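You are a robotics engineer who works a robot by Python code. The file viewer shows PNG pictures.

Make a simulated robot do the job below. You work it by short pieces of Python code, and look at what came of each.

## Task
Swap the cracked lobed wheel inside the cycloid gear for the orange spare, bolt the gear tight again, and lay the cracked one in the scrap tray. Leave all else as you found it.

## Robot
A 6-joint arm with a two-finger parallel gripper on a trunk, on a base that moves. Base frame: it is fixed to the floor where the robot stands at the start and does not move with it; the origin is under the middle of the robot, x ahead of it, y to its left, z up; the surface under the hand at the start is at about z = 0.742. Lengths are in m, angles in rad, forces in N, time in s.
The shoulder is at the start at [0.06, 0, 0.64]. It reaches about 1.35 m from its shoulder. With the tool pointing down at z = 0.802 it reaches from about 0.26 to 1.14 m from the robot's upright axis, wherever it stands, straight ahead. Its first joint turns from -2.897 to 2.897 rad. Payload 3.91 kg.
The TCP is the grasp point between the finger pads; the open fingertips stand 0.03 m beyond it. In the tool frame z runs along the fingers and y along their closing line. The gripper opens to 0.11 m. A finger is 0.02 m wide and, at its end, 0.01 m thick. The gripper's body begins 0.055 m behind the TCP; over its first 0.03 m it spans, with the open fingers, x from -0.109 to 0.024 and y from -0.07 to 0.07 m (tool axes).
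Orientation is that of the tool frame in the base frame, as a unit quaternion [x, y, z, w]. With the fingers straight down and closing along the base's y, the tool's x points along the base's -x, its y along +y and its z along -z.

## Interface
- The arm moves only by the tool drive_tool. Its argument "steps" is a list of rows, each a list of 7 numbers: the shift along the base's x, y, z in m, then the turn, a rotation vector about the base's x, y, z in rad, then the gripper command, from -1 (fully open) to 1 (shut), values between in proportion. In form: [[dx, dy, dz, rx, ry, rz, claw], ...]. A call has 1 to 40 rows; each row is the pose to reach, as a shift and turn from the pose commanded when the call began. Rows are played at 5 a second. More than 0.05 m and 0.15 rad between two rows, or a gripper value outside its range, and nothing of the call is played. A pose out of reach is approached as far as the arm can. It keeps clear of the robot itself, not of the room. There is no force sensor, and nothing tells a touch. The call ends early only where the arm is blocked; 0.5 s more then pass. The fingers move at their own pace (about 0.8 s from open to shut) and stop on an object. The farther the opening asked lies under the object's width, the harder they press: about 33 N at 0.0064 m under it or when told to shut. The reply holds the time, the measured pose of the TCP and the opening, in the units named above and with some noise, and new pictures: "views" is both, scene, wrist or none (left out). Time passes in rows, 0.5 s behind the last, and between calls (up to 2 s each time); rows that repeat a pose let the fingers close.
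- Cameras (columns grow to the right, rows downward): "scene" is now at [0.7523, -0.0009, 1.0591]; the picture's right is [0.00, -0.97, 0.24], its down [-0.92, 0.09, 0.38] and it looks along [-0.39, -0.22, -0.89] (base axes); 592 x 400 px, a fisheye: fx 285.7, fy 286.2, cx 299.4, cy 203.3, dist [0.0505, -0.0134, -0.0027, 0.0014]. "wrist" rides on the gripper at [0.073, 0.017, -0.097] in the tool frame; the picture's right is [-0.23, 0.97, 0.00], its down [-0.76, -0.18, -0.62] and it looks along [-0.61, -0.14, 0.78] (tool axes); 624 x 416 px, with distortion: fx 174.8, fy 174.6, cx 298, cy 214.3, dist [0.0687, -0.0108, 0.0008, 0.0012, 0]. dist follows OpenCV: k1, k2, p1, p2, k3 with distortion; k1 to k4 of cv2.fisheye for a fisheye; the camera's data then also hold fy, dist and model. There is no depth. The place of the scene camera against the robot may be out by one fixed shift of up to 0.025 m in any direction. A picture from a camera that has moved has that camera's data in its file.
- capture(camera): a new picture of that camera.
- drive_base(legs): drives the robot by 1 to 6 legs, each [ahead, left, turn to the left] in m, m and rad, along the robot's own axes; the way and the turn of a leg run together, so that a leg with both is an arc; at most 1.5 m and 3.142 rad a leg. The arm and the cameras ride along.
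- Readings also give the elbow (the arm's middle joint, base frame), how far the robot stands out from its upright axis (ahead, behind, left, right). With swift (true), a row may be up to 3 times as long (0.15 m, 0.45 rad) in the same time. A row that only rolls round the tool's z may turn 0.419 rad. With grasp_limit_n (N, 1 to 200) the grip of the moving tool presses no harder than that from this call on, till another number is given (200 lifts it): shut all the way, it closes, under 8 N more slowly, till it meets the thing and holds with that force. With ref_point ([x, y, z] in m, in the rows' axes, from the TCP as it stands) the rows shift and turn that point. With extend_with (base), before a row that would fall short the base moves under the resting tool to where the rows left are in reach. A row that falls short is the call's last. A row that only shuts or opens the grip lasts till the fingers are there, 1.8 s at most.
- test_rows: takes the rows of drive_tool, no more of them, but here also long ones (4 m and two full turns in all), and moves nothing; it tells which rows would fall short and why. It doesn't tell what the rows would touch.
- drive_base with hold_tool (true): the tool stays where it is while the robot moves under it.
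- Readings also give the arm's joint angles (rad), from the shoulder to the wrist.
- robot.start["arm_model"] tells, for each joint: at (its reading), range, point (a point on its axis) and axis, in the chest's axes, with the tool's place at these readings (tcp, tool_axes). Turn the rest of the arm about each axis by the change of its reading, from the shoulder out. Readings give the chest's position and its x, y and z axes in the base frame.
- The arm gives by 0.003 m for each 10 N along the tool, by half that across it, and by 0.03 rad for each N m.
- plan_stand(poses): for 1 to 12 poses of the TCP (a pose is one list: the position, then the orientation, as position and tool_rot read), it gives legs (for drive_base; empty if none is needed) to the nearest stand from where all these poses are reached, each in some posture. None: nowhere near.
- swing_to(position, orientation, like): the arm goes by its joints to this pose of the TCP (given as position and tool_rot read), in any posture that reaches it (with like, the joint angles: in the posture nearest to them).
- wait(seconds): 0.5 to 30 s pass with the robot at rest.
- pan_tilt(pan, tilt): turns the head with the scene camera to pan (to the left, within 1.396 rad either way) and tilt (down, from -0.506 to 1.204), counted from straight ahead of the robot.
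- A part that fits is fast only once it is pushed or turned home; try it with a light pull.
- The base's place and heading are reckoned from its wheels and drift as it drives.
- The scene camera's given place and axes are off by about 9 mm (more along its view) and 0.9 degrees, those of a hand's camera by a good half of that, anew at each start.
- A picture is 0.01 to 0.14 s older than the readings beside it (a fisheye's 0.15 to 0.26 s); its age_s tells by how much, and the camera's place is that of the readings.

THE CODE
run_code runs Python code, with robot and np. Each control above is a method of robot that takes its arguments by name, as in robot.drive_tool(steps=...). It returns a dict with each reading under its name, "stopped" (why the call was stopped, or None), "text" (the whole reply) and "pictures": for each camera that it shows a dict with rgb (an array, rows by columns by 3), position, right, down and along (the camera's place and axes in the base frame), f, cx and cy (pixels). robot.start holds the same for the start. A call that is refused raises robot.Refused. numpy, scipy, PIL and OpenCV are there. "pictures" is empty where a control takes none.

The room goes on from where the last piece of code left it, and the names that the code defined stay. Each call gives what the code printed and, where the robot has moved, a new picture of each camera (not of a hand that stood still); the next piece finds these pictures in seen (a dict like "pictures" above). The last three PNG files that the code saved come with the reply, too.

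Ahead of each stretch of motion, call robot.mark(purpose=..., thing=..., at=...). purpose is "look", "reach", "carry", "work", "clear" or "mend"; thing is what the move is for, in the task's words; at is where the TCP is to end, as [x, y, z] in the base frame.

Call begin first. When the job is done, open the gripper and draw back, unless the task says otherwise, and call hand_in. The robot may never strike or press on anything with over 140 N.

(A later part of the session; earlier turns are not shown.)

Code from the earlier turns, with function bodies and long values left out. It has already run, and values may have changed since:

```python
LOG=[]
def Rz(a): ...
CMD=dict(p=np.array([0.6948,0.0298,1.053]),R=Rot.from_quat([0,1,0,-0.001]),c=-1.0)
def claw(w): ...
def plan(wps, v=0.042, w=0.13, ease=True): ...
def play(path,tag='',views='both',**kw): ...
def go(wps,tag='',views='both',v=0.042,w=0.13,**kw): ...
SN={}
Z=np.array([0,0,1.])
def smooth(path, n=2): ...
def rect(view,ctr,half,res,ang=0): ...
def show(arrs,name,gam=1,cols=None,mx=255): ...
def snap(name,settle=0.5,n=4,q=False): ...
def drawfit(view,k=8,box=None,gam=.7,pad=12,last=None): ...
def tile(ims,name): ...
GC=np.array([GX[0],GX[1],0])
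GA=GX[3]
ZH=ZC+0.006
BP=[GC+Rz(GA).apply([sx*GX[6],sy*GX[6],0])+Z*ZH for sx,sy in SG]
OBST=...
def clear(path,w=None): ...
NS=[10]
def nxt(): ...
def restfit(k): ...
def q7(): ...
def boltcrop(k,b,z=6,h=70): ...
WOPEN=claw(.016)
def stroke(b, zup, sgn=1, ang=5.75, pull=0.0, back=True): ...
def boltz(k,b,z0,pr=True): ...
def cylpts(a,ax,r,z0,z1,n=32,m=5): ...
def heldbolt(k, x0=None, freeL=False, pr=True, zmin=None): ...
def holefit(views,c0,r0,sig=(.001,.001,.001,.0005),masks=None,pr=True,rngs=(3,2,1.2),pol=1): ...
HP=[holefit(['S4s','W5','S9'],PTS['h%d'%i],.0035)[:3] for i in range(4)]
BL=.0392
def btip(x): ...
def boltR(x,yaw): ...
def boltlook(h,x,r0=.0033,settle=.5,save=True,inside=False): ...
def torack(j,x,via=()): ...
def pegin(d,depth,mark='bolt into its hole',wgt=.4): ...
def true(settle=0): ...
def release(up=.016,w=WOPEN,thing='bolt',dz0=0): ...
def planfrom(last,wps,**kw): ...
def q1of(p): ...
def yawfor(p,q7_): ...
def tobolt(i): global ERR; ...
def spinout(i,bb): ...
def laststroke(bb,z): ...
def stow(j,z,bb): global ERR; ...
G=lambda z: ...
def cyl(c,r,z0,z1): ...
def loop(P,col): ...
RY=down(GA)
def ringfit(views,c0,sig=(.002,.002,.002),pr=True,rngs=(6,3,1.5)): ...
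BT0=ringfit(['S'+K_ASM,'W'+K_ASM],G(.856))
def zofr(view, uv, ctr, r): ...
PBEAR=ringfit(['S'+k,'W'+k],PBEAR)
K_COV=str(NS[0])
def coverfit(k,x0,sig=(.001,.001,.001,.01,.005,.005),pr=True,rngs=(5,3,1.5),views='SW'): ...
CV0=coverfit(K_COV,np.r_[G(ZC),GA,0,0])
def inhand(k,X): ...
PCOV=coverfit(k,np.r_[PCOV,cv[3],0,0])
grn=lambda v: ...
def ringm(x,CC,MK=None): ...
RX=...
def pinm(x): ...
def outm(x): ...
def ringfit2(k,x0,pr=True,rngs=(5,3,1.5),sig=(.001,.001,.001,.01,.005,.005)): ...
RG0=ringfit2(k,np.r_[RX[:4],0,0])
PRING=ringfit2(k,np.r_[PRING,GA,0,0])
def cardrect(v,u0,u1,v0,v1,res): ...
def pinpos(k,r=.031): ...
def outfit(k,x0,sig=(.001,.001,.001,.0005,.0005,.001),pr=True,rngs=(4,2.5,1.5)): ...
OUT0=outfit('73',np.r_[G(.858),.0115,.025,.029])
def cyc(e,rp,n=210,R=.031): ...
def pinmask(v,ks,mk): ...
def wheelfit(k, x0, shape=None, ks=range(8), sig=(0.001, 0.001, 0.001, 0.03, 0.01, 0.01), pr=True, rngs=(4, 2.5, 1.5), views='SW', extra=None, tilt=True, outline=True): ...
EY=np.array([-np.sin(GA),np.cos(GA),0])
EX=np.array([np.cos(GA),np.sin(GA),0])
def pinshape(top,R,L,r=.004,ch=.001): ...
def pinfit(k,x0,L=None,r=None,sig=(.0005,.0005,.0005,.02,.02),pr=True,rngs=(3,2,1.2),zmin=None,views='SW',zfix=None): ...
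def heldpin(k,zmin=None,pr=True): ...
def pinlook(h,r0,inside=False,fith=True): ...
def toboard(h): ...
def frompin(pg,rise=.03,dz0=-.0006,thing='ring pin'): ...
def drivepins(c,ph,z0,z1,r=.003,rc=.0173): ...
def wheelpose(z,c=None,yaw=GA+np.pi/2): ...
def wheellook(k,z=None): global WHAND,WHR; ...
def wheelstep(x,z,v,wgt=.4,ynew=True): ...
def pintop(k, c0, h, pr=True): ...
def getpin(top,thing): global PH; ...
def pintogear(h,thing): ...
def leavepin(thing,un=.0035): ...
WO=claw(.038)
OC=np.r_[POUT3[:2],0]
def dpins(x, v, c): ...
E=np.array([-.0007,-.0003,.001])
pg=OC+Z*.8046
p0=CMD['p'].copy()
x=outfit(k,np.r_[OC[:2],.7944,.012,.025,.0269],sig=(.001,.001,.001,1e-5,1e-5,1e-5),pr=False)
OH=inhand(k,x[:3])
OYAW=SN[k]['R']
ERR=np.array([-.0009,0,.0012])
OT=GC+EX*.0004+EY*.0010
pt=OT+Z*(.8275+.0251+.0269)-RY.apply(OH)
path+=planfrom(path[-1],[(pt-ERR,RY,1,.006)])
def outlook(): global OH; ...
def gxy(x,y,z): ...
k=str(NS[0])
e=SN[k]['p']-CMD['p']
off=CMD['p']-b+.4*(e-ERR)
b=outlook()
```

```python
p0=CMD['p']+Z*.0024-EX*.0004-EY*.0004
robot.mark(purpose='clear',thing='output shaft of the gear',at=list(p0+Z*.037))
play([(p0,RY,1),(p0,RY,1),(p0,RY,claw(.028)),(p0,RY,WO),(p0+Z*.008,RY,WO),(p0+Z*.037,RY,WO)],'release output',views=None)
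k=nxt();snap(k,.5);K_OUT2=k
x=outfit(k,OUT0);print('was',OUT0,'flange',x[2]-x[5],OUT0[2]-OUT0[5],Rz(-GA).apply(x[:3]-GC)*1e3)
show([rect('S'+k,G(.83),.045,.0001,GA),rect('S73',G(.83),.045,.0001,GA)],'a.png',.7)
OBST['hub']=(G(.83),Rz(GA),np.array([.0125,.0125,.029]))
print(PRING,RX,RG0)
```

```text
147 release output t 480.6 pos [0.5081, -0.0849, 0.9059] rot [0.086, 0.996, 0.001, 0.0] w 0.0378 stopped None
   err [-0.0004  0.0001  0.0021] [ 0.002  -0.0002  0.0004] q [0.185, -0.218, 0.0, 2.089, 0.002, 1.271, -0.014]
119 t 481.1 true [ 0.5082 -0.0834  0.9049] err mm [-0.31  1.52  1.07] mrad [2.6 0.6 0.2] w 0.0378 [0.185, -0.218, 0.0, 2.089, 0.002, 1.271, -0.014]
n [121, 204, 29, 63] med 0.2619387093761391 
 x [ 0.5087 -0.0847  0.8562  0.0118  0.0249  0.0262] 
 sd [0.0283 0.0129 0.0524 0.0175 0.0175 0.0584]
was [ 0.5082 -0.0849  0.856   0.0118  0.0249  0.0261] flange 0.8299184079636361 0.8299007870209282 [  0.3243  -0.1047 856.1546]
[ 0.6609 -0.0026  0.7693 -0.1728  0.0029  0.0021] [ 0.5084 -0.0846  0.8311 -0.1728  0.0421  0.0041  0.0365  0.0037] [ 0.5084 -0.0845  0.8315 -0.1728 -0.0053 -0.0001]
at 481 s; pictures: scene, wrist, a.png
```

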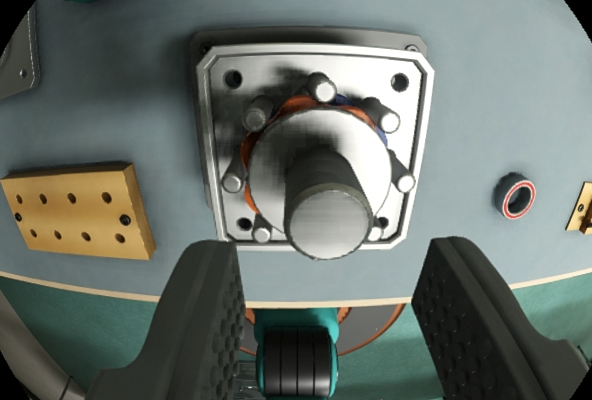

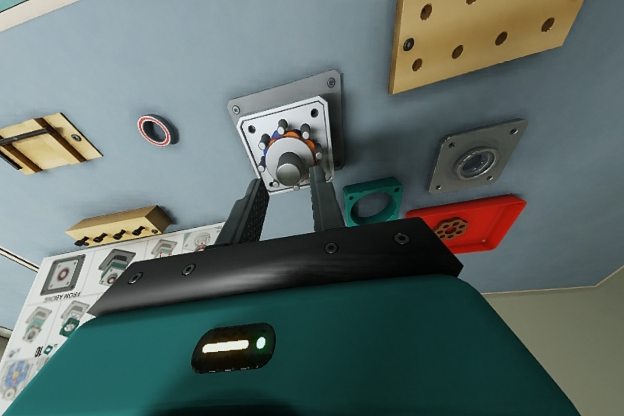

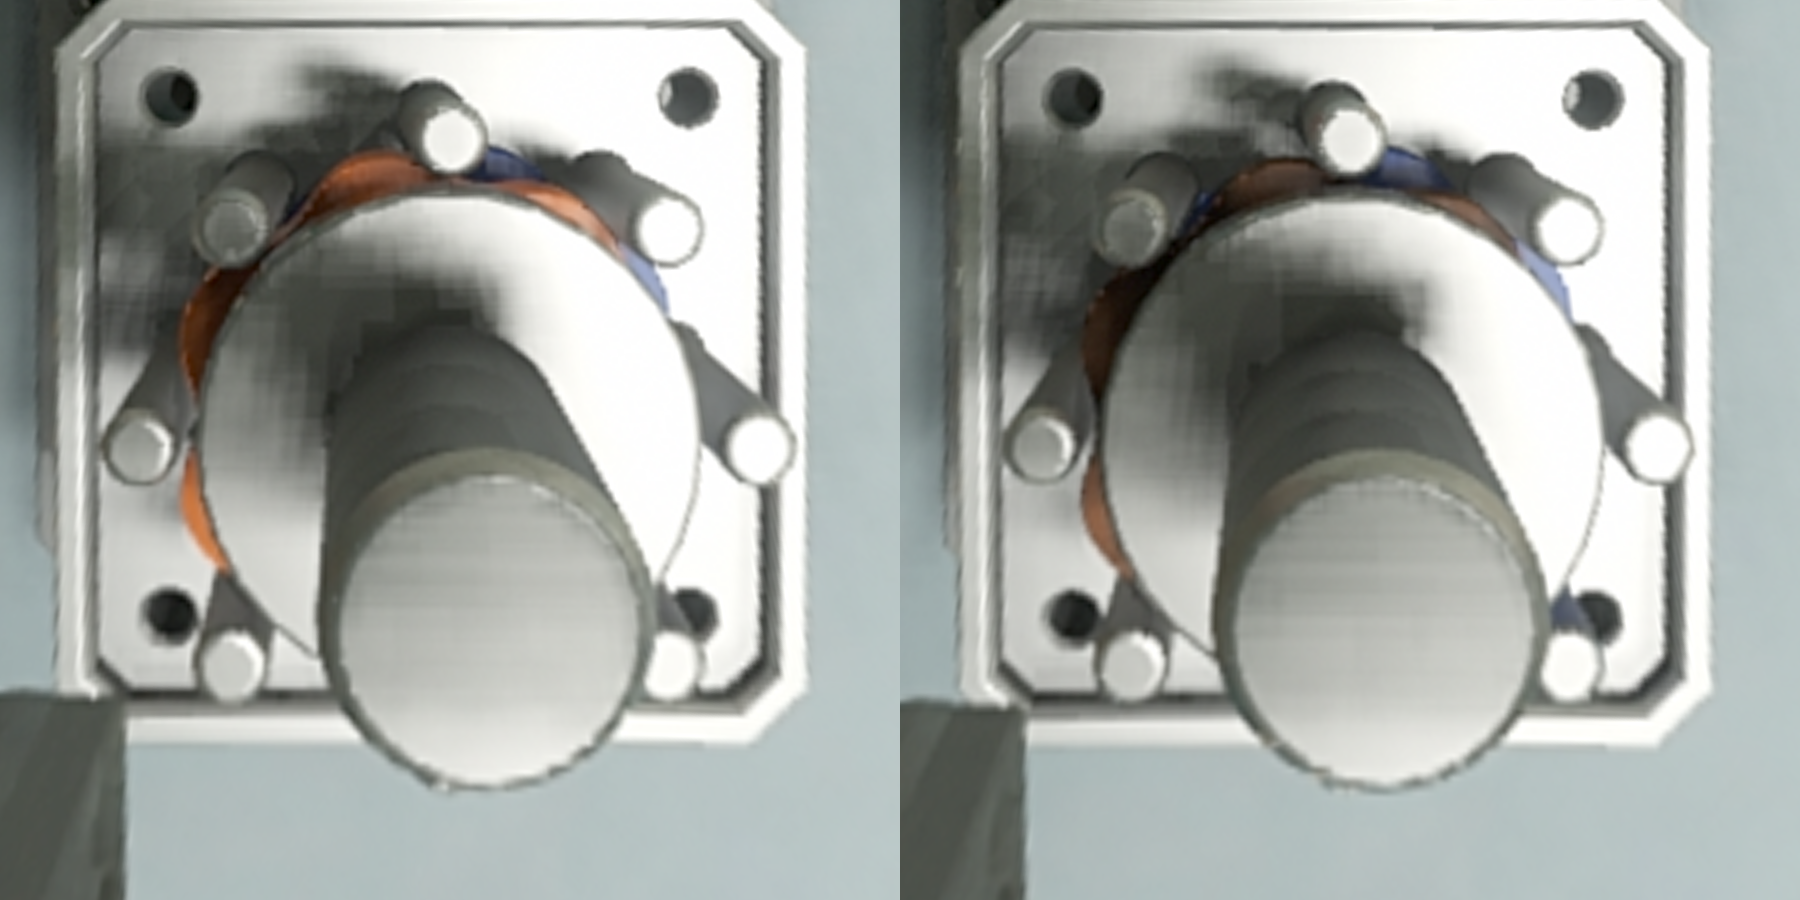

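```python
WR=claw(.098);E=np.array([-.0008,-.0003,.0012]);pg=PRING[:3]+Z*.018
robot.mark(purpose='reach',thing='green ring of the gear',at=list(pg))
path=smooth(plan([(CMD['p']+[.06,.033,-.005],RY,claw(.07)),(pg+[-.02,-.01,.07],RY,WR),(pg+Z*.025-E,RY,WR,.03)],v=.04),2)
path+=planfrom(path[-1],[(pg+Z*.008-E,RY,WR,.017),(pg-E,RY,claw(.094),.008)]);clear(path)
play(path,'to ring',views=None)
p0=CMD['p'].copy();play([(p0,RY,claw(.088)),(p0,RY,1)],'grip ring',views=None,grasp_limit_n=200)
k=nxt();snap(k,.5)
x=ringfit2(k,PRING);RH=inhand(k,x[:3]);RHR=SN[k]['R'].inv()*Rz(x[3]);print(RH)
tile([drawfit('S'+k,1.8,(0,0,592,400)),drawfit('W'+k,4,(190,80,400,260))],'a.png')
```

```text
{('fingers', 'hub'): 12, ('fingers', 'table'): 14, ('fingers', 'ring'): 4, ('fingers', 'cover'): 29, ('fingers', 'tray'): 24}
148 to ring t 483.4 pos [0.6598, -0.0014, 0.7864] rot [0.087, 0.996, -0.001, -0.002] w 0.0946 stopped None
   err [-0.0019  0.0009  0.0003] [-0.0016  0.0042 -0.0016] q [0.002, 0.091, 0.0, 2.0, 0.0, 1.049, 0.171]
149 grip ring t 484.7 pos [0.6591, -0.0018, 0.7856] rot [0.087, 0.996, -0.001, 0.002] w 0.0838 stopped None
   err [-0.0026  0.0005 -0.0005] [-0.0023 -0.0038 -0.0016] q [0.003, 0.089, 0.0, 2.005, -0.002, 1.042, 0.173]
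120 t 485.2 true [ 0.6604 -0.002   0.7855] err mm [-1.3   0.32 -0.65] mrad [-1.  -3.6 -1. ] w 0.0838 [0.003, 0.089, 0.0, 2.005, -0.002, 1.04, 0.171]
  ring [ 0.6609 -0.0023  0.7696 -0.1732 -0.0041 -0.0006] rel [152.46  82.35 -61.49  -0.53  -4.14  -0.6 ]
[-0.0005 -0.0002  0.0158]
at 485 s; pictures: scene, wrist, a.png
```

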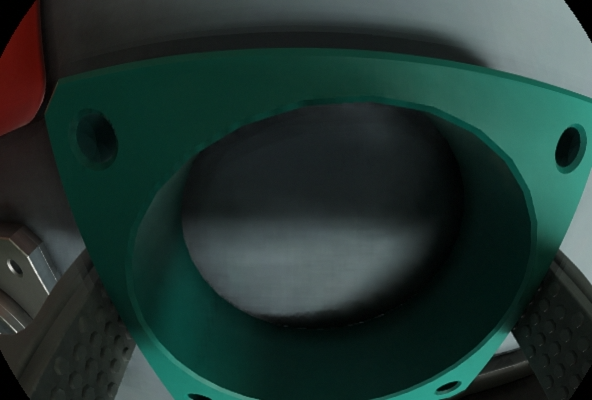

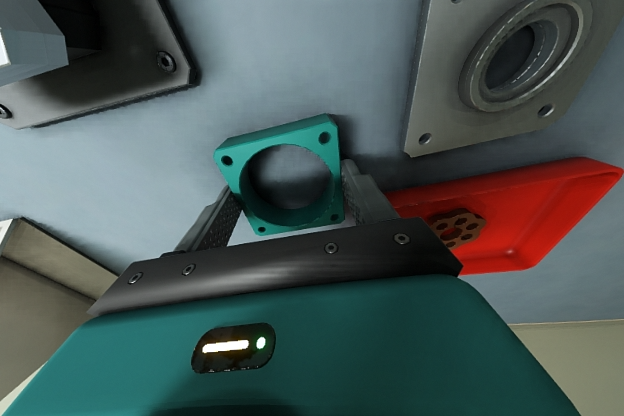

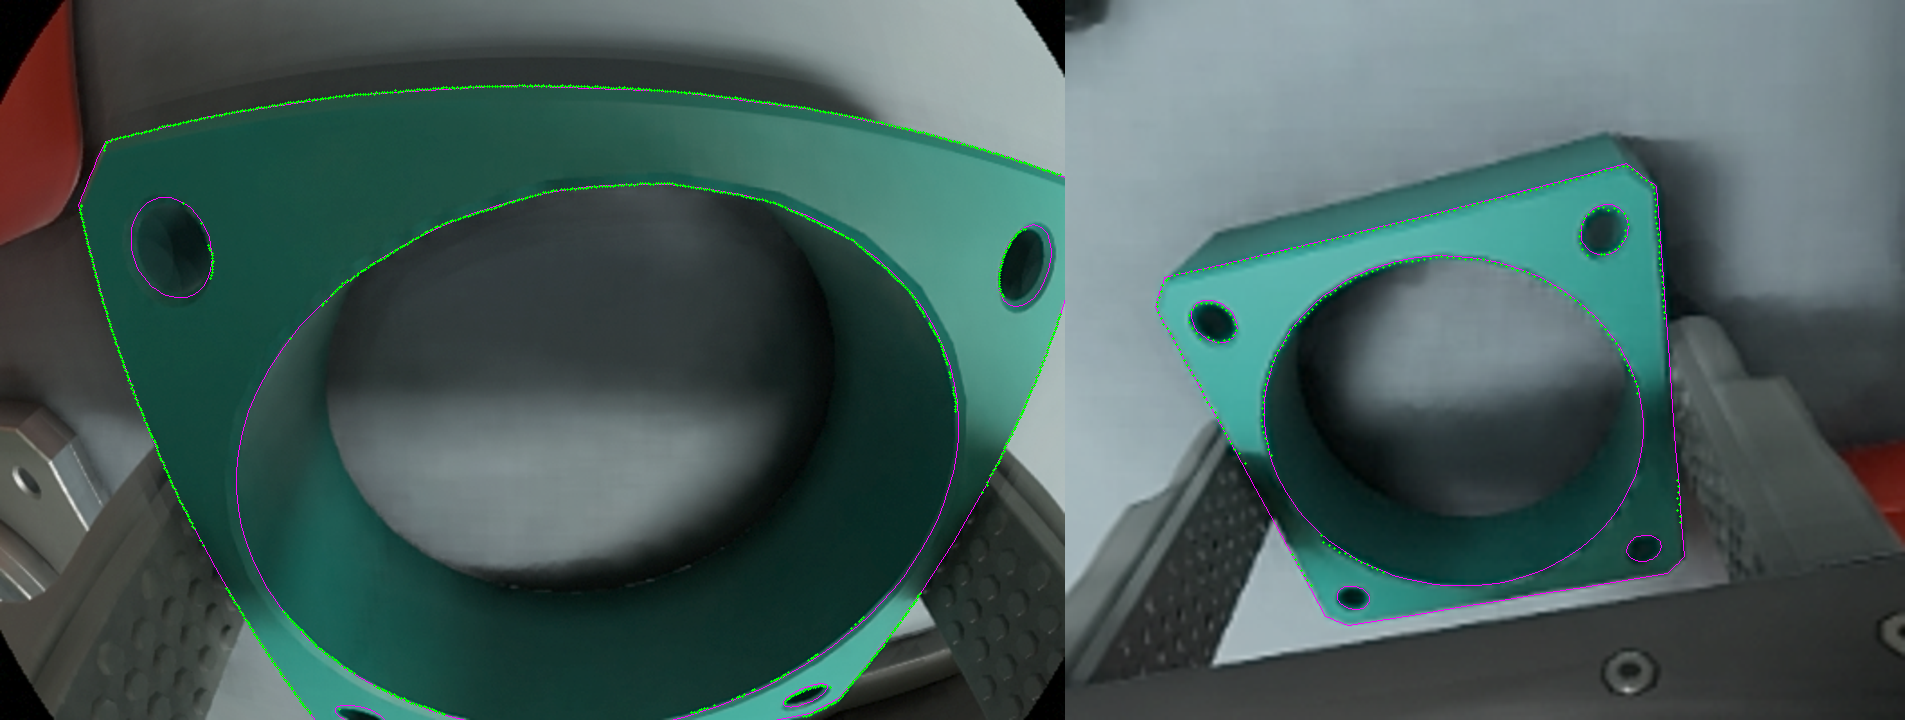

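```python
OBST.pop('ring');ERR=np.array([-.0008,.0001,.0012])
pt=G(.860)-RY.apply(RH);p0=CMD['p'].copy()
robot.mark(purpose='carry',thing='green ring of the gear',at=list(pt-Z*.0287))
path=plan([(p0+Z*.012,None,1,.006)])
path+=planfrom(path[-1],[(p0+[-.003,-.002,.075],None,1,.03),([.625,-.022,.918],RY,1,.04),(pt+[.025,.014,.048],RY,1,.04),(pt+Z*.034-ERR,RY,1,.025)])
path=path[:2]+smooth(path,1)[2:];path+=planfrom(path[-1],[(pt+Z*.01-ERR,RY,1,.012),(pt-ERR,RY,1,.005)])
print(np.array([np.r_[Rz(-GA).apply(q[0]-GC)[:2],q[0][2]-.0428] for q in path]).round(3));clear(path+[(pt-Z*.031,RY,1)],.084)
```

```text
[[0.137 0.107 0.749]
 [0.137 0.107 0.755]
 [0.136 0.107 0.776]
 [0.134 0.105 0.798]
 [0.129 0.101 0.821]
 [0.117 0.092 0.846]
 [0.099 0.078 0.865]
 [0.076 0.06  0.875]
 [0.05  0.04  0.878]
 [0.028 0.023 0.877]
 [0.012 0.01  0.873]
 [0.    0.    0.866]
 [0.    0.    0.854]
 [0.    0.    0.844]
 [0.    0.    0.837]
 [0.    0.    0.832]]
{('fingers', 'gear'): 7, ('fingers', 'hub'): 29, ('fingers', 'table'): 20, ('fingers', 'pins'): 7, ('fingers', 'tray'): 27}
at 485 s; pictures: none, as the robot has not moved
```

```python
r=play(path,'ring to gear',views=None)
def ringlook():
    global RH
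    k=nxt();snap(k,.5);R=SN[k]['R']*RHR;ex=R.apply([1,0,0]);a=R.apply(Z)
    x=ringfit2(k,np.r_[SN[k]['p']+SN[k]['R'].apply(RH),np.arctan2(ex[1],ex[0]),-a[1],a[0]],rngs=(3,2,1.2));RH=inhand(k,x[:3]);print('  in hand',RH*1e3);return x
def partstep(x,tgt,yaw,v,wgt=.4,tag=''):
    k=str(NS[0]);e=SN[k]['p']-CMD['p'];c=tgt-x[:3]+wgt*(e-ERR);R=Rz((yaw-x[3])*.7)*CMD['R'];p1=CMD['p']+c
    go([(np.r_[p1[:2],CMD['p'][2]-.001],R,None,.003),(p1,R,None,v)],tag,views=None)
x=ringlook()
```

```text
150 ring to gear t 488.9 pos [0.5071, -0.0859, 0.8756] rot [0.086, 0.996, -0.001, 0.002] w 0.0838 stopped None
   err [-0.0017 -0.0015  0.001 ] [-0.0023 -0.0038  0.0004] q [0.188, -0.206, 0.0, 2.131, -0.002, 1.211, -0.014]
121 t 489.4 true [ 0.5086 -0.0851  0.8761] err mm [-0.2  -0.68  1.49] mrad [-0.7 -2.6 -1.1] w 0.0838 [0.188, -0.206, 0.0, 2.131, -0.002, 1.211, -0.014]
  ring [ 0.5091 -0.0854  0.8603 -0.1734 -0.0041  0.0028] rel [ 0.63 -0.73 29.16 -0.7  -4.15  2.8 ]
  in hand [-0.4919 -0.1492 15.8176]
at 489 s; pictures: scene, wrist
```

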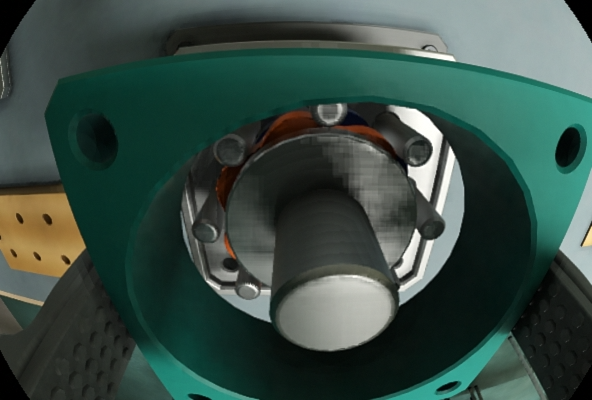

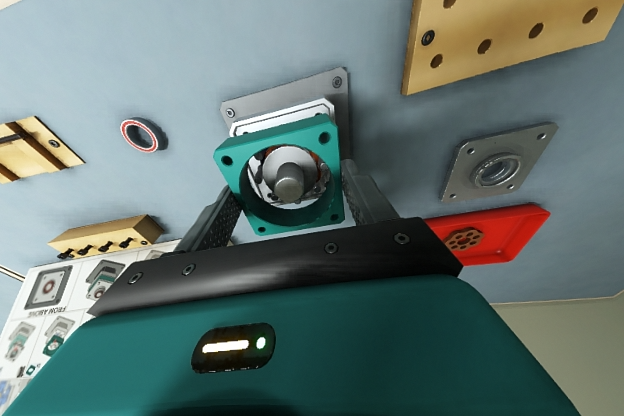

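```python
partstep(x,G(.8362),GA,.004,tag='ring over pins');x=ringlook()
if np.hypot(*(x[:2]-GC[:2]))<.0012 and x[2]<.8385:
    partstep(x,G(.8295),GA,.0017,tag='ring home');x=ringlook()
```

```text
151 ring over pins t 491.1 pos [0.5078, -0.0837, 0.8525] rot [0.086, 0.996, -0.001, 0.002] w 0.0838 stopped None
   err [-0.0006  0.0003  0.0019] [-0.0023 -0.0038 -0.0001] q [0.187, -0.195, 0.0, 2.168, -0.002, 1.164, -0.012]
122 t 491.6 true [ 0.5075 -0.084   0.8526] err mm [-0.91 -0.04  1.96] mrad [-0.7 -2.7 -1.6] w 0.0838 [0.187, -0.195, 0.0, 2.168, -0.002, 1.164, -0.012]
  ring [ 0.508  -0.0843  0.8368 -0.1733 -0.0046  0.002 ] rel [-0.45  0.37  5.66 -0.57 -4.58  2.02]
  in hand [-0.5025 -0.1474 15.8213]
152 ring home t 492.9 pos [0.5069, -0.0841, 0.8471] rot [0.087, 0.996, 0.0, 0.002] w 0.0838 stopped None
   err [-0.0019  0.0003  0.0034] [-0.0003 -0.004  -0.0025] q [0.187, -0.19, 0.0, 2.175, 0.0, 1.154, -0.012]
123 t 493.4 true [ 0.5081 -0.0844  0.8474] err mm [-0.72 -0.06  3.73] mrad [-0.7 -3.  -2.1] w 0.0838 [0.187, -0.19, 0.0, 2.175, -0.002, 1.154, -0.012]
  ring [ 0.5086 -0.0846  0.8316 -0.1736 -0.0053  0.0002] rel [ 0.18  0.02  0.46 -0.92 -5.3   0.24]
  in hand [-0.5226 -0.0995 15.8062]
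at 493 s; pictures: scene, wrist
```

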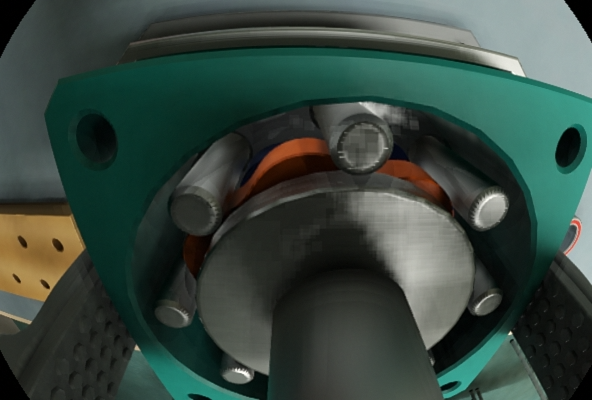

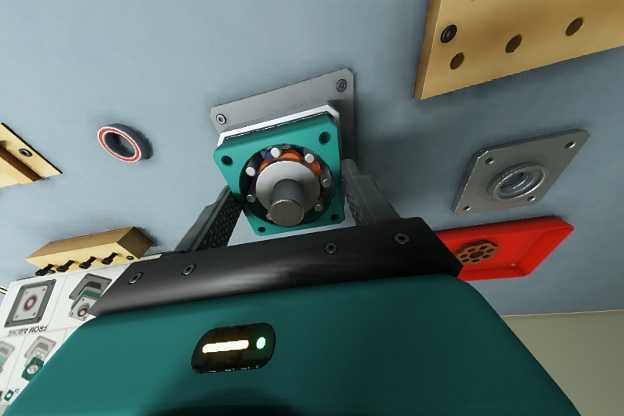

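```python
p0=CMD['p']+Z*.0022;R0_=CMD['R']
robot.mark(purpose='clear',thing='green ring of the gear',at=list(p0+Z*.05))
play([(p0,R0_,1),(p0,R0_,claw(.088)),(p0,R0_,WR),(p0+Z*.006,RY,WR),(p0+Z*.025,RY,WR),(p0+Z*.052,RY,WR)],'release ring',views=None)
OBST['gear']=(G(.787),Rz(GA),np.array([.047,.047,.045]))
k=nxt();snap(k,.5);K_RING2=k
x=ringfit2(k,np.r_[G(.8313),GA,0,0]);RING2=x.copy()
WC=claw(.059);E=np.array([-.0009,0,.0012]);pg=PCOV[:3]+Z*.0312
robot.mark(purpose='reach',thing='cover of the gear',at=list(pg))
path=smooth(plan([(CMD['p']+[.04,.07,.008],RY,claw(.085)),(pg+[-.018,-.03,.075],RY,WC),(pg+Z*.025-E,RY,WC,.03)],v=.042),2)
path+=planfrom(path[-1],[(pg+Z*.007-E,RY,WC,.018),(pg-E,RY,claw(.056),.0035)]);clear(path)
play(path,'to cover',views=None)
k=nxt();snap(k,.5)
x=coverfit(k,PCOV);print(inhand(k,x[:3]))
tile([drawfit('S'+k,1.8,(0,0,592,400)),drawfit('W'+k,4,(190,80,400,260))],'a.png')
```

```text
153 release ring t 495.5 pos [0.5067, -0.0837, 0.9006] rot [0.086, 0.996, -0.001, 0.0] w 0.0978 stopped None
   err [-0.0021  0.0007  0.0027] [-0.002   0.0002  0.0004] q [0.185, -0.216, 0.0, 2.094, -0.002, 1.26, -0.01]
124 t 496.0 true [ 0.5083 -0.0837  0.9008] err mm [-0.44  0.62  2.96] mrad [-0.  -0.3 -0.6] w 0.0978 [0.185, -0.216, 0.0, 2.094, 0.0, 1.26, -0.012]
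  ring [ 0.5086 -0.0847  0.8312 -0.1736 -0.0006  0.0023] rel [ 0.15 -0.05  0.06 -0.93 -0.57  2.31]
{('fingers', 'hub'): 12, ('fingers', 'table'): 9, ('fingers', 'cover'): -9}
154 to cover t 499.0 pos [0.6407, 0.1423, 0.7817] rot [0.086, 0.996, -0.001, 0.0] w 0.0557 stopped None
   err [-0.0016  0.0018  0.0006] [-0.002   0.0002  0.0004] q [-0.241, 0.091, 0.0, 2.011, -0.002, 1.038, 0.414]
125 t 499.5 true [0.6414 0.1422 0.7818] err mm [-0.9   1.65  0.62] mrad [-0.4  0.7 -0.3] w 0.0557 [-0.241, 0.091, 0.0, 2.011, -0.002, 1.038, 0.414]
  cover [ 0.6414  0.1405  0.7513 -0.1731 -0.0005  0.0006] rel [133.   225.12 -86.57  -0.4   -0.5    0.64]
[-0.0003 -0.0016  0.0305]
at 500 s; pictures: scene, wrist, a.png
```

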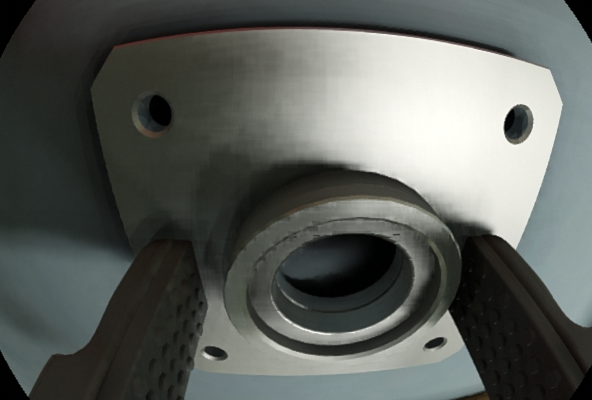

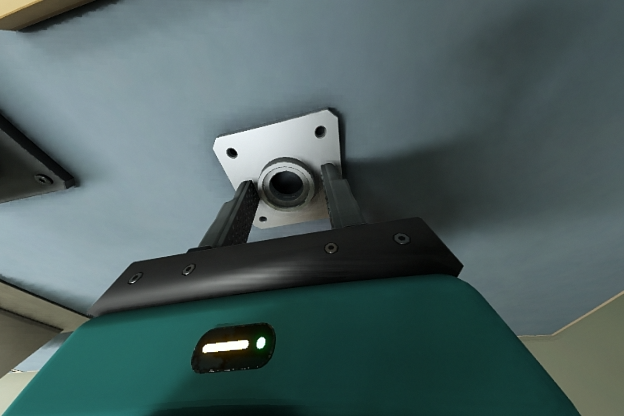

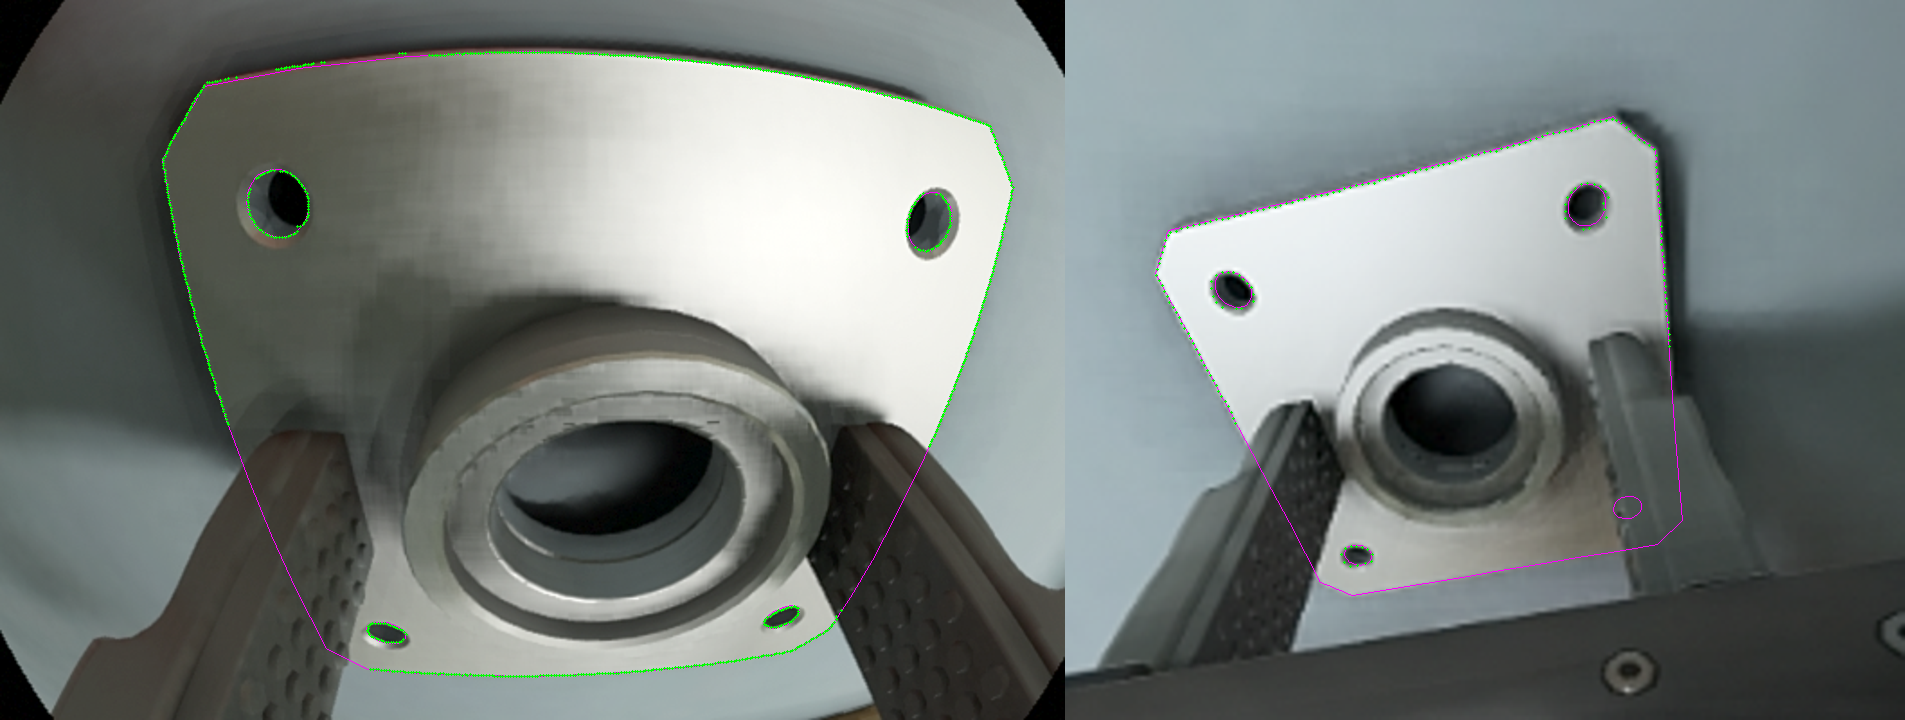

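```python
p0=CMD['p']+[0,-.0012,.0002];play([(p0,RY,claw(.05)),(p0,RY,1)],'grip cover',views=None)
k=nxt();snap(k,.5);x=coverfit(k,x);CH=inhand(k,x[:3]);CHR=SN[k]['R'].inv()*Rz(x[3]);print(CH)
OBST.pop('cover');ERR=np.array([-.0008,.0002,.0015])
pt=G(.870)+EX*.0002-RY.apply(CH)
robot.mark(purpose='carry',thing='cover of the gear',at=list(pt-Z*.032))
path=plan([(p0+Z*.012,None,1,.006)])
path+=planfrom(path[-1],[(p0+[-.004,-.008,.07],None,1,.03),([.60,.06,.912],RY,1,.042),(pt+[.016,.026,.018],RY,1,.042),(pt+Z*.009-ERR,RY,1,.022)])
path=path[:2]+smooth(path,1)[2:];path+=planfrom(path[-1],[(pt-ERR,RY,1,.005)])
print(np.array([np.r_[Rz(-GA).apply(q[0]-GC)[:2],q[0][2]-.0392] for q in path]).round(3));clear(path,.046)
def coverlook():
    global CH
    k=nxt();snap(k,.5);R=SN[k]['R']*CHR;ex=R.apply([1,0,0]);a=R.apply(Z)
    x=coverfit(k,np.r_[SN[k]['p']+SN[k]['R'].apply(CH),np.arctan2(ex[1],ex[0]),-a[1],a[0]],rngs=(3,2,1.2));CH=inhand(k,x[:3]);print('  in hand',CH*1e3);return x
if .043<LOG[-1]['r']['gripper_width']<.048:
    r=play(path,'cover to gear',views=None);x=coverlook()
```

```text
155 grip cover t 500.9 pos [0.6412, 0.1395, 0.7827] rot [0.085, 0.996, -0.001, -0.002] w 0.0453 stopped None
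   err [-0.0011  0.0002  0.0014] [-0.0016  0.0042  0.0024] q [-0.237, 0.091, 0.0, 2.009, -0.003, 1.042, 0.412]
126 t 501.4 true [0.6412 0.1399 0.7825] err mm [-1.11  0.63  1.12] mrad [-2.   3.3 -0.3] w 0.0453 [-0.237, 0.089, 0.0, 2.011, -0.003, 1.042, 0.412]
  cover [ 0.6415  0.1397  0.7519 -0.1755 -0.0032  0.0024] rel [133.11 224.26 -85.9   -2.79  -3.21   2.39]
[-0.0005 -0.0001  0.0305]
[[0.093 0.244 0.748]
 [0.093 0.244 0.754]
 [0.092 0.238 0.783]
 [0.088 0.227 0.809]
 [0.082 0.208 0.832]
 [0.074 0.183 0.851]
 [0.063 0.156 0.866]
 [0.051 0.125 0.873]
 [0.038 0.093 0.876]
 [0.025 0.062 0.877]
 [0.014 0.035 0.877]
 [0.006 0.015 0.874]
 [0.001 0.    0.869]
 [0.001 0.    0.864]
 [0.001 0.    0.86 ]]
{('fingers', 'hub'): 14, ('fingers', 'table'): 15}
156 cover to gear t 505.5 pos [0.5081, -0.0853, 0.9001] rot [0.085, 0.996, -0.001, -0.002] w 0.0453 stopped None
   err [-0.0009 -0.0007  0.0011] [-0.0016  0.0042  0.0024] q [0.187, -0.216, 0.0, 2.094, -0.003, 1.264, -0.014]
127 t 506.0 true [ 0.5077 -0.0843  0.9003] err mm [-1.29  0.36  1.23] mrad [-1.3  3.3 -0.2] w 0.0453 [0.185, -0.216, 0.0, 2.096, -0.003, 1.264, -0.012]
  cover [ 0.5081 -0.0845  0.8698 -0.1787 -0.0001  0.0028] rel [-0.31  0.04 31.93 -5.98 -0.15  2.75]
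  in hand [-0.5374 -0.1607 30.5159]
at 506 s; pictures: scene, wrist
```

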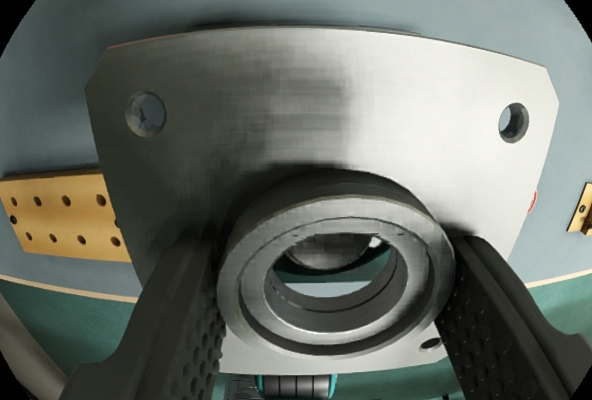

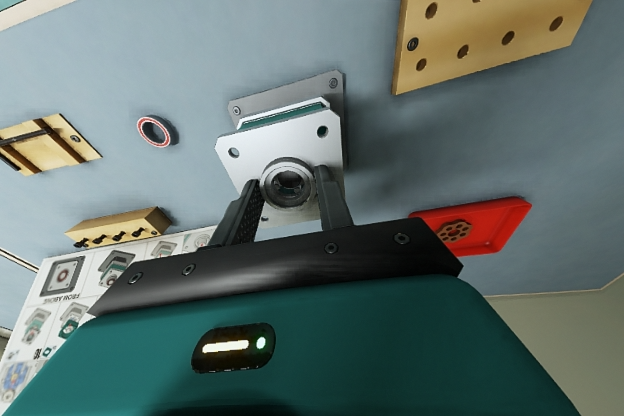

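```python
CT=GC+[.00015,-.00005,0]
partstep(x,CT+Z*.8425,GA,.0045,tag='cover down');x=coverlook()
if np.hypot(*(x[:2]-GC[:2]))<.0012 and x[2]<.845:
    partstep(x,CT+Z*.8362,GA,.0017,tag='cover home');x=coverlook()
print(CV0)
```

```text
157 cover down t 507.8 pos [0.5086, -0.0821, 0.8748] rot [0.085, 0.996, -0.001, -0.002] w 0.0453 stopped None
   err [-0.0007  0.0025  0.0031] [-0.0017  0.0042 -0.0018] q [0.183, -0.204, 0.0, 2.133, -0.003, 1.213, -0.01]
128 t 508.3 true [ 0.5084 -0.0835  0.8745] err mm [-0.86  1.18  2.79] mrad [-1.3  3.3 -4.4] w 0.0453 [0.183, -0.204, 0.0, 2.133, -0.003, 1.213, -0.01]
  cover [ 0.5088 -0.0837  0.8439 -0.1779 -0.0015  0.0031] rel [ 0.39  0.9   6.13 -5.19 -1.54  3.05]
  in hand [-0.5317 -0.0959 30.5205]
158 cover home t 509.6 pos [0.5074, -0.0844, 0.8695] rot [0.081, 0.997, -0.002, 0.004] w 0.0453 stopped None
   err [-0.0016  0.0008  0.0051] [-0.0046 -0.0076  0.0027] q [0.187, -0.204, 0.0, 2.145, -0.002, 1.194, -0.021]
129 t 510.1 true [ 0.5078 -0.0845  0.8687] err mm [-1.19  0.69  4.29] mrad [-1.8 -6.3 -0.2] w 0.0453 [0.187, -0.204, 0.0, 2.145, -0.002, 1.192, -0.021]
  cover [ 0.5085 -0.0847  0.8383 -0.1713  0.0014  0.0019] rel [ 0.08 -0.11  0.48  1.43  1.43  1.89]
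  in hand [-0.5151 -0.0501 30.4402]
[ 0.5085 -0.0846  0.8383 -0.1752  0.0015  0.0015]
at 510 s; pictures: scene, wrist
```

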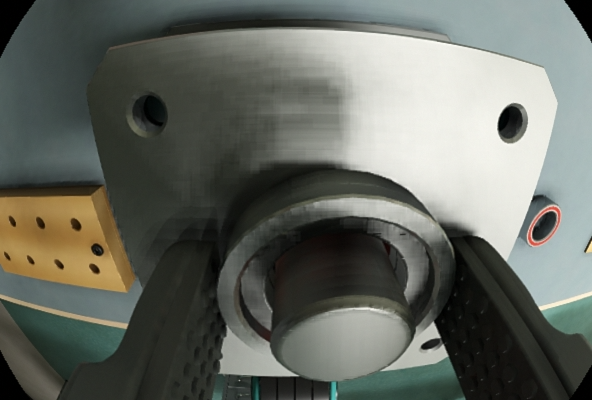

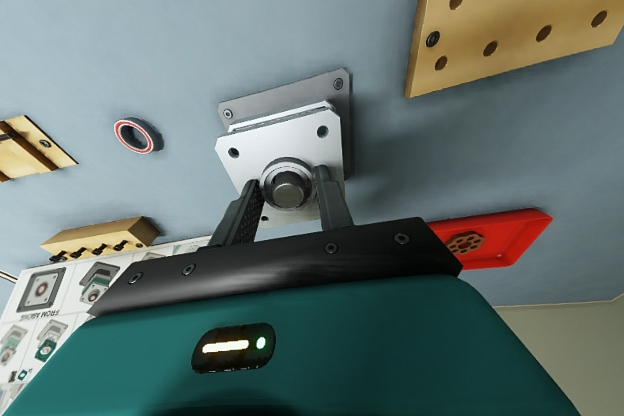

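```python
p0=CMD['p']+Z*.0027;R0_=CMD['R']
robot.mark(purpose='clear',thing='cover of the gear',at=list(p0+Z*.035))
play([(p0,R0_,1),(p0,R0_,claw(.05)),(p0,R0_,claw(.056)),(p0+Z*.006,R0_,claw(.056)),(p0+Z*.034,RY,claw(.056))],'release cover',views=None)
OBST['gear']=(G(.79),Rz(GA),np.array([.047,.047,.0485]))
k=nxt();snap(k,.5);K_COV2=k
COV2=coverfit(k,CV0);print(coverfit(K_COV,CV0))
WB=claw(.048);E=np.array([-.001,0,.0013]);pg=PBEAR[:3]+Z*.0221
robot.mark(purpose='reach',thing='bearing of the gear',at=list(pg))
path=smooth(plan([(CMD['p']+[-.03,-.07,.004],RY,WB),(pg+[.008,.018,.085],RY,WB),(pg+Z*.025-E,RY,WB,.03)],v=.042),2)
path+=planfrom(path[-1],[(pg+Z*.007-E,RY,WB,.018),(pg-E,RY,claw(.045),.0035)]);clear(path)
play(path,'to bearing',views=None)
k=nxt();snap(k,.5)
x=ringfit(['S'+k,'W'+k],PBEAR[:3]);print(x,inhand(k,x[:3]))
```

```text
159 release cover t 512.0 pos [0.508, -0.0847, 0.9028] rot [0.086, 0.996, -0.001, 0.001] w 0.0563 stopped None
   err [-0.001   0.0005  0.0017] [-0.0022 -0.0018  0.0004] q [0.187, -0.218, 0.0, 2.091, -0.002, 1.262, -0.012]
130 t 512.5 true [ 0.5087 -0.0847  0.9032] err mm [-0.34  0.49  2.02] mrad [-1.1 -3.4 -1.3] w 0.0563 [0.187, -0.218, 0.0, 2.091, -0.002, 1.262, -0.012]
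  cover [ 0.5086 -0.0847  0.8382 -0.1696  0.0012  0.0014] rel [ 0.13 -0.08  0.35  3.03  1.17  1.41]
  cover [ 0.5085 -0.0846  0.8383 -0.1753  0.0015  0.0016] rel [ 0.07  0.02  0.48 -2.63  1.55  1.57]
[ 0.5085 -0.0846  0.8383 -0.1753  0.0015  0.0016]
{('fingers', 'gear'): 29, ('fingers', 'hub'): 13, ('fingers', 'table'): 3}
160 to bearing t 515.3 pos [0.432, -0.2459, 0.7769] rot [0.086, 0.996, 0.0, 0.0] w 0.0455 stopped None
   err [-0.0014  0.0006  0.0017] [0.     0.     0.0004] q [0.586, -0.155, 0.0, 2.281, 0.003, 1.014, -0.415]
131 t 515.8 true [ 0.432  -0.2458  0.7767] err mm [-1.33  0.7   1.54] mrad [ 2.7 -0.5 -0.8] w 0.0455 [0.586, -0.155, 0.0, 2.281, 0.003, 1.014, -0.415]
  bearing top [ 0.4323 -0.2465  0.7545  0.0165  0.0142] sd [0.04 0.01 0.04 0.02 0.01] [306, 263, 80, 69]
[ 0.4323 -0.2465  0.7545] [-0.0004 -0.0007  0.0223]
at 516 s; pictures: scene, wrist
```

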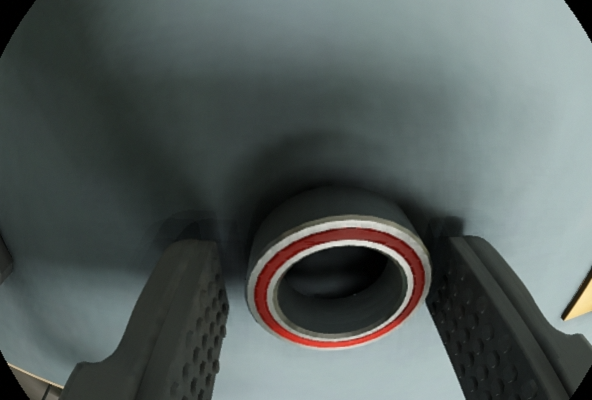

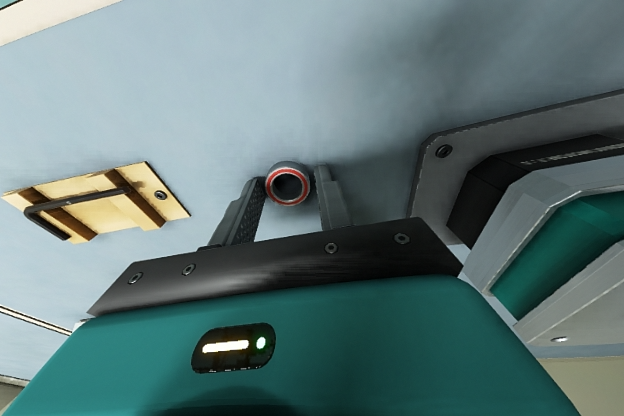

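```python
SH=holefit(['S'+K_COV2,'W'+K_COV2],G(.8562)+[.0003,-.0001,0],.0118,pol=0,rngs=(2.5,1.5));a=drawfit('S'+K_COV2,5)
SH0=holefit(['S'+K_COV,'W'+K_COV],G(.8562),.0118,pol=0,rngs=(2.5,1.5));tile([a,drawfit('S'+K_COV,5)],'a.png')
p0=CMD['p']+[0,-.0005,0];play([(p0,RY,claw(.04)),(p0,RY,1)],'grip bearing',views=None)
k=nxt();snap(k,.5);x=ringfit(['S'+k,'W'+k],x);BH=inhand(k,x);print(BH)
pt=G(.873)+EX*.0002-RY.apply(BH)
robot.mark(purpose='carry',thing='bearing of the gear',at=list(pt-Z*.0166))
path=plan([(p0+Z*.012,None,1,.006)])
path+=planfrom(path[-1],[(p0+[.003,.008,.07],None,1,.03),([.47,-.17,.905],RY,1,.042),(pt+[-.011,-.024,.018],RY,1,.042),(pt+Z*.009-ERR,RY,1,.022)])
path=path[:2]+smooth(path,1)[2:];path+=planfrom(path[-1],[(pt-ERR,RY,1,.005)])
print(np.array([np.r_[Rz(-GA).apply(q[0]-GC)[:2],q[0][2]-.0343] for q in path]).round(3));clear(path,.036)
def bearlook():
    global BH
    k=nxt();snap(k,.5);x=ringfit(['S'+k,'W'+k],SN[k]['p']+SN[k]['R'].apply(BH),rngs=(3,2,1.2));BH=inhand(k,x);print('  rel',((x-GC)*1e3).round(2),'in hand',BH*1e3);return np.r_[x,GA]
if .033<LOG[-1]['r']['gripper_width']<.038:
    r=play(path,'bearing to gear',views=None);x=bearlook()
```

```text
hole [ 0.5097 -0.0843  0.8579  0.0118] shift [0.93 0.37 1.7 ] sd [0.04 0.01 0.07 0.02] [210, 69]
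  hole [ 0.5093 -0.0844  0.8575  0.0116] shift [0.89 0.14 1.32] sd [0.04 0.01 0.03 0.01] [175, 81]
161 grip bearing t 516.8 pos [0.4316, -0.2461, 0.7773] rot [0.086, 0.996, 0.001, -0.001] w 0.0355 stopped None
   err [-0.0018  0.0009  0.0021] [0.0022 0.0018 0.0004] q [0.586, -0.152, 0.0, 2.279, 0.003, 1.016, -0.415]
132 t 517.3 true [ 0.4327 -0.2465  0.7766] err mm [-0.64  0.51  1.43] mrad [ 4.1  1.3 -0.6] w 0.0355 [0.586, -0.152, 0.0, 2.279, 0.003, 1.016, -0.415]
  bearing top [ 0.4325 -0.2465  0.7545  0.0165  0.0142] sd [0.04 0.01 0.04 0.02 0.01] [304, 261, 69, 69]
[ 0.0002 -0.0001  0.0221]
[[-0.046 -0.173  0.747]
 [-0.046 -0.173  0.753]
 [-0.045 -0.167  0.781]
 [-0.042 -0.157  0.807]
 [-0.037 -0.139  0.83 ]
 [-0.03  -0.115  0.85 ]
 [-0.023 -0.088  0.865]
 [-0.015 -0.059  0.873]
 [-0.008 -0.033  0.875]
 [-0.003 -0.014  0.873]
 [ 0.001  0.     0.868]
 [ 0.001  0.     0.864]
 [ 0.001  0.     0.859]]
{('fingers', 'gear'): 25, ('fingers', 'hub'): 7, ('fingers', 'table'): 9}
162 bearing to gear t 520.3 pos [0.5077, -0.0845, 0.8961] rot [0.086, 0.996, 0.001, -0.001] w 0.0355 stopped None
   err [-0.0019  0.0002  0.0025] [0.0022 0.0018 0.0004] q [0.187, -0.213, 0.0, 2.101, 0.003, 1.253, -0.014]
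133 t 520.8 true [ 0.5086 -0.0839  0.8952] err mm [-0.98  0.84  1.57] mrad [ 3.5  1.2 -0.7] w 0.0355 [0.187, -0.213, 0.0, 2.101, 0.002, 1.251, -0.014]
  bearing top [ 0.5084 -0.0839  0.8731  0.0165  0.0142] sd [0.04 0.01 0.03 0.02 0.01] [304, 261, 69, 69]
  rel [  0.01   0.67 873.07] in hand [ 0.1442 -0.1077 22.1466]
at 521 s; pictures: scene, wrist, a.png
```

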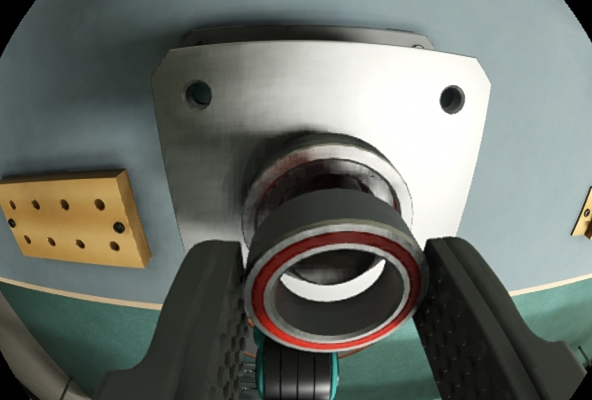

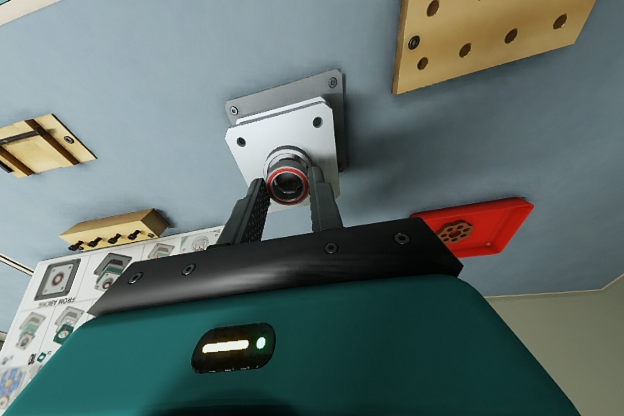

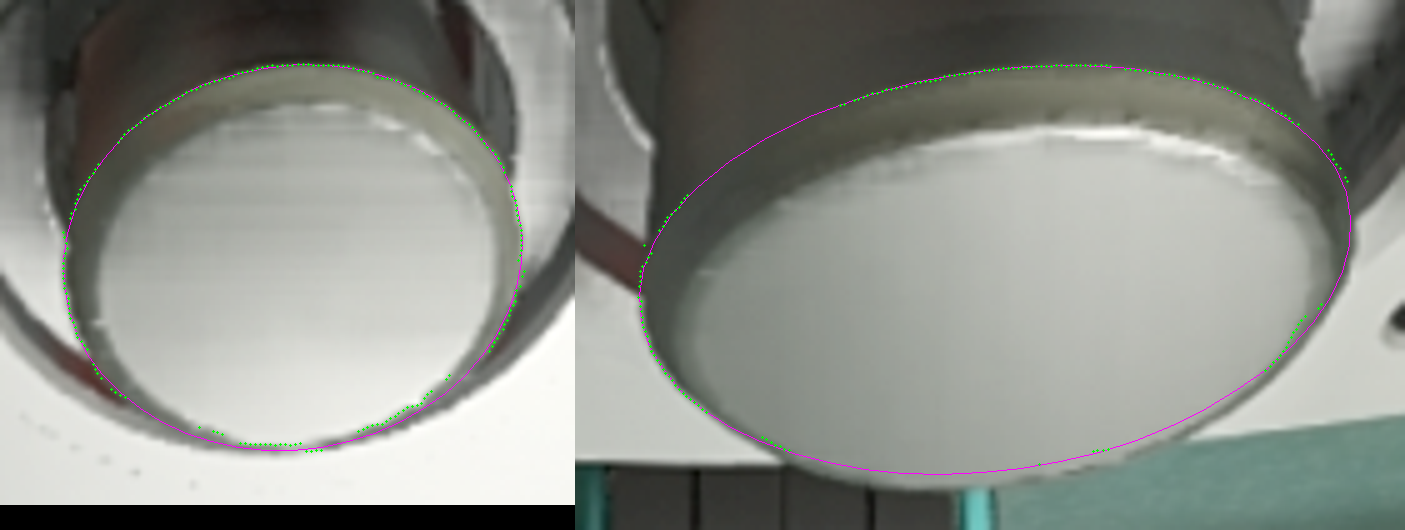

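```python
partstep(x,np.array([.5088,-.0845,.8618]),GA,.002,tag='bearing on shaft');x=bearlook()
if np.hypot(*(x[:2]-GC[:2]))<.0013 and x[2]<.8645:
    partstep(x,np.array([.5086,-.0846,.8564-.004]),GA,.0017,tag='bearing home');x=bearlook()
print(BT0)
```

```text
163 bearing on shaft t 522.6 pos [0.5076, -0.0835, 0.8835] rot [0.086, 0.996, 0.001, -0.001] w 0.0355 stopped None
   err [-0.0023  0.0016  0.0011] [0.0022 0.0018 0.0004] q [0.188, -0.208, 0.0, 2.119, 0.003, 1.229, -0.017]
134 t 523.1 true [ 0.5087 -0.085   0.8837] err mm [-1.16  0.08  1.3 ] mrad [ 3.8  0.9 -0.8] w 0.0355 [0.188, -0.208, 0.0, 2.119, 0.003, 1.229, -0.017]
  bearing top [ 0.5086 -0.085   0.8616  0.0165  0.0142] sd [0.04 0.01 0.04 0.02 0.01] [304, 261, 69, 69]
  rel [  0.13  -0.41 861.56] in hand [ 0.142  -0.1017 22.1457]
164 bearing home t 524.6 pos [0.5092, -0.086, 0.879] rot [0.086, 0.996, 0.001, -0.001] w 0.0355 stopped None
   err [-0.0006 -0.0013  0.0058] [0.0022 0.0018 0.0004] q [0.188, -0.202, 0.0, 2.126, 0.002, 1.218, -0.016]
135 t 525.1 true [ 0.5093 -0.085   0.8786] err mm [-0.46 -0.27  5.42] mrad [ 3.   0.7 -0.7] w 0.0355 [0.188, -0.202, 0.0, 2.126, 0.002, 1.218, -0.016]
  bearing top [ 0.5092 -0.085   0.8565  0.0165  0.0142] sd [0.04 0.01 0.03 0.02 0.01] [304, 261, 69, 69]
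  rel [  0.72  -0.44 856.45] in hand [ 0.1496 -0.1119 22.1355]
[ 0.5086 -0.0845  0.8564]
at 525 s; pictures: scene, wrist
```

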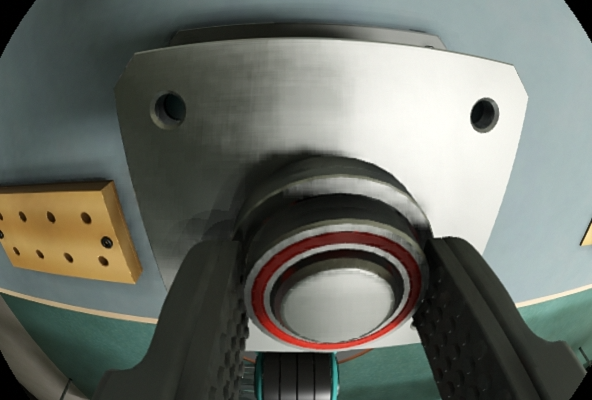

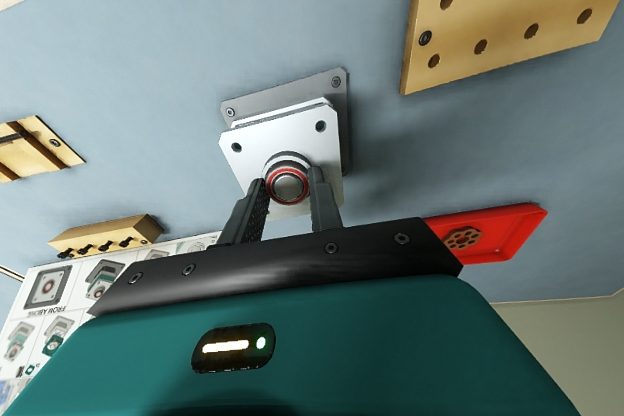

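```python
x=coverfit(str(NS[0]),COV2)
print(WOPEN,BP,HP,ZH,BL)
```

```text
cover [ 0.5089 -0.0849  0.8383 -0.174   0.0033  0.0034] rel [ 0.43 -0.32  0.5  -1.35  3.31  3.36]
0.7090909090909091 [array([ 0.5357, -0.1234,  0.8438]), array([ 0.5473, -0.0573,  0.8438]), array([ 0.4811, -0.0457,  0.8438]), array([ 0.4696, -0.1119,  0.8438])] [array([ 0.5381, -0.3799,  0.776 ]), array([ 0.5319, -0.4152,  0.7761]), array([ 0.5257, -0.4506,  0.7762]), array([ 0.5194, -0.486 ,  0.7762])] 0.8438201119368887 0.0392
at 525 s; pictures: none, as the robot has not moved
```

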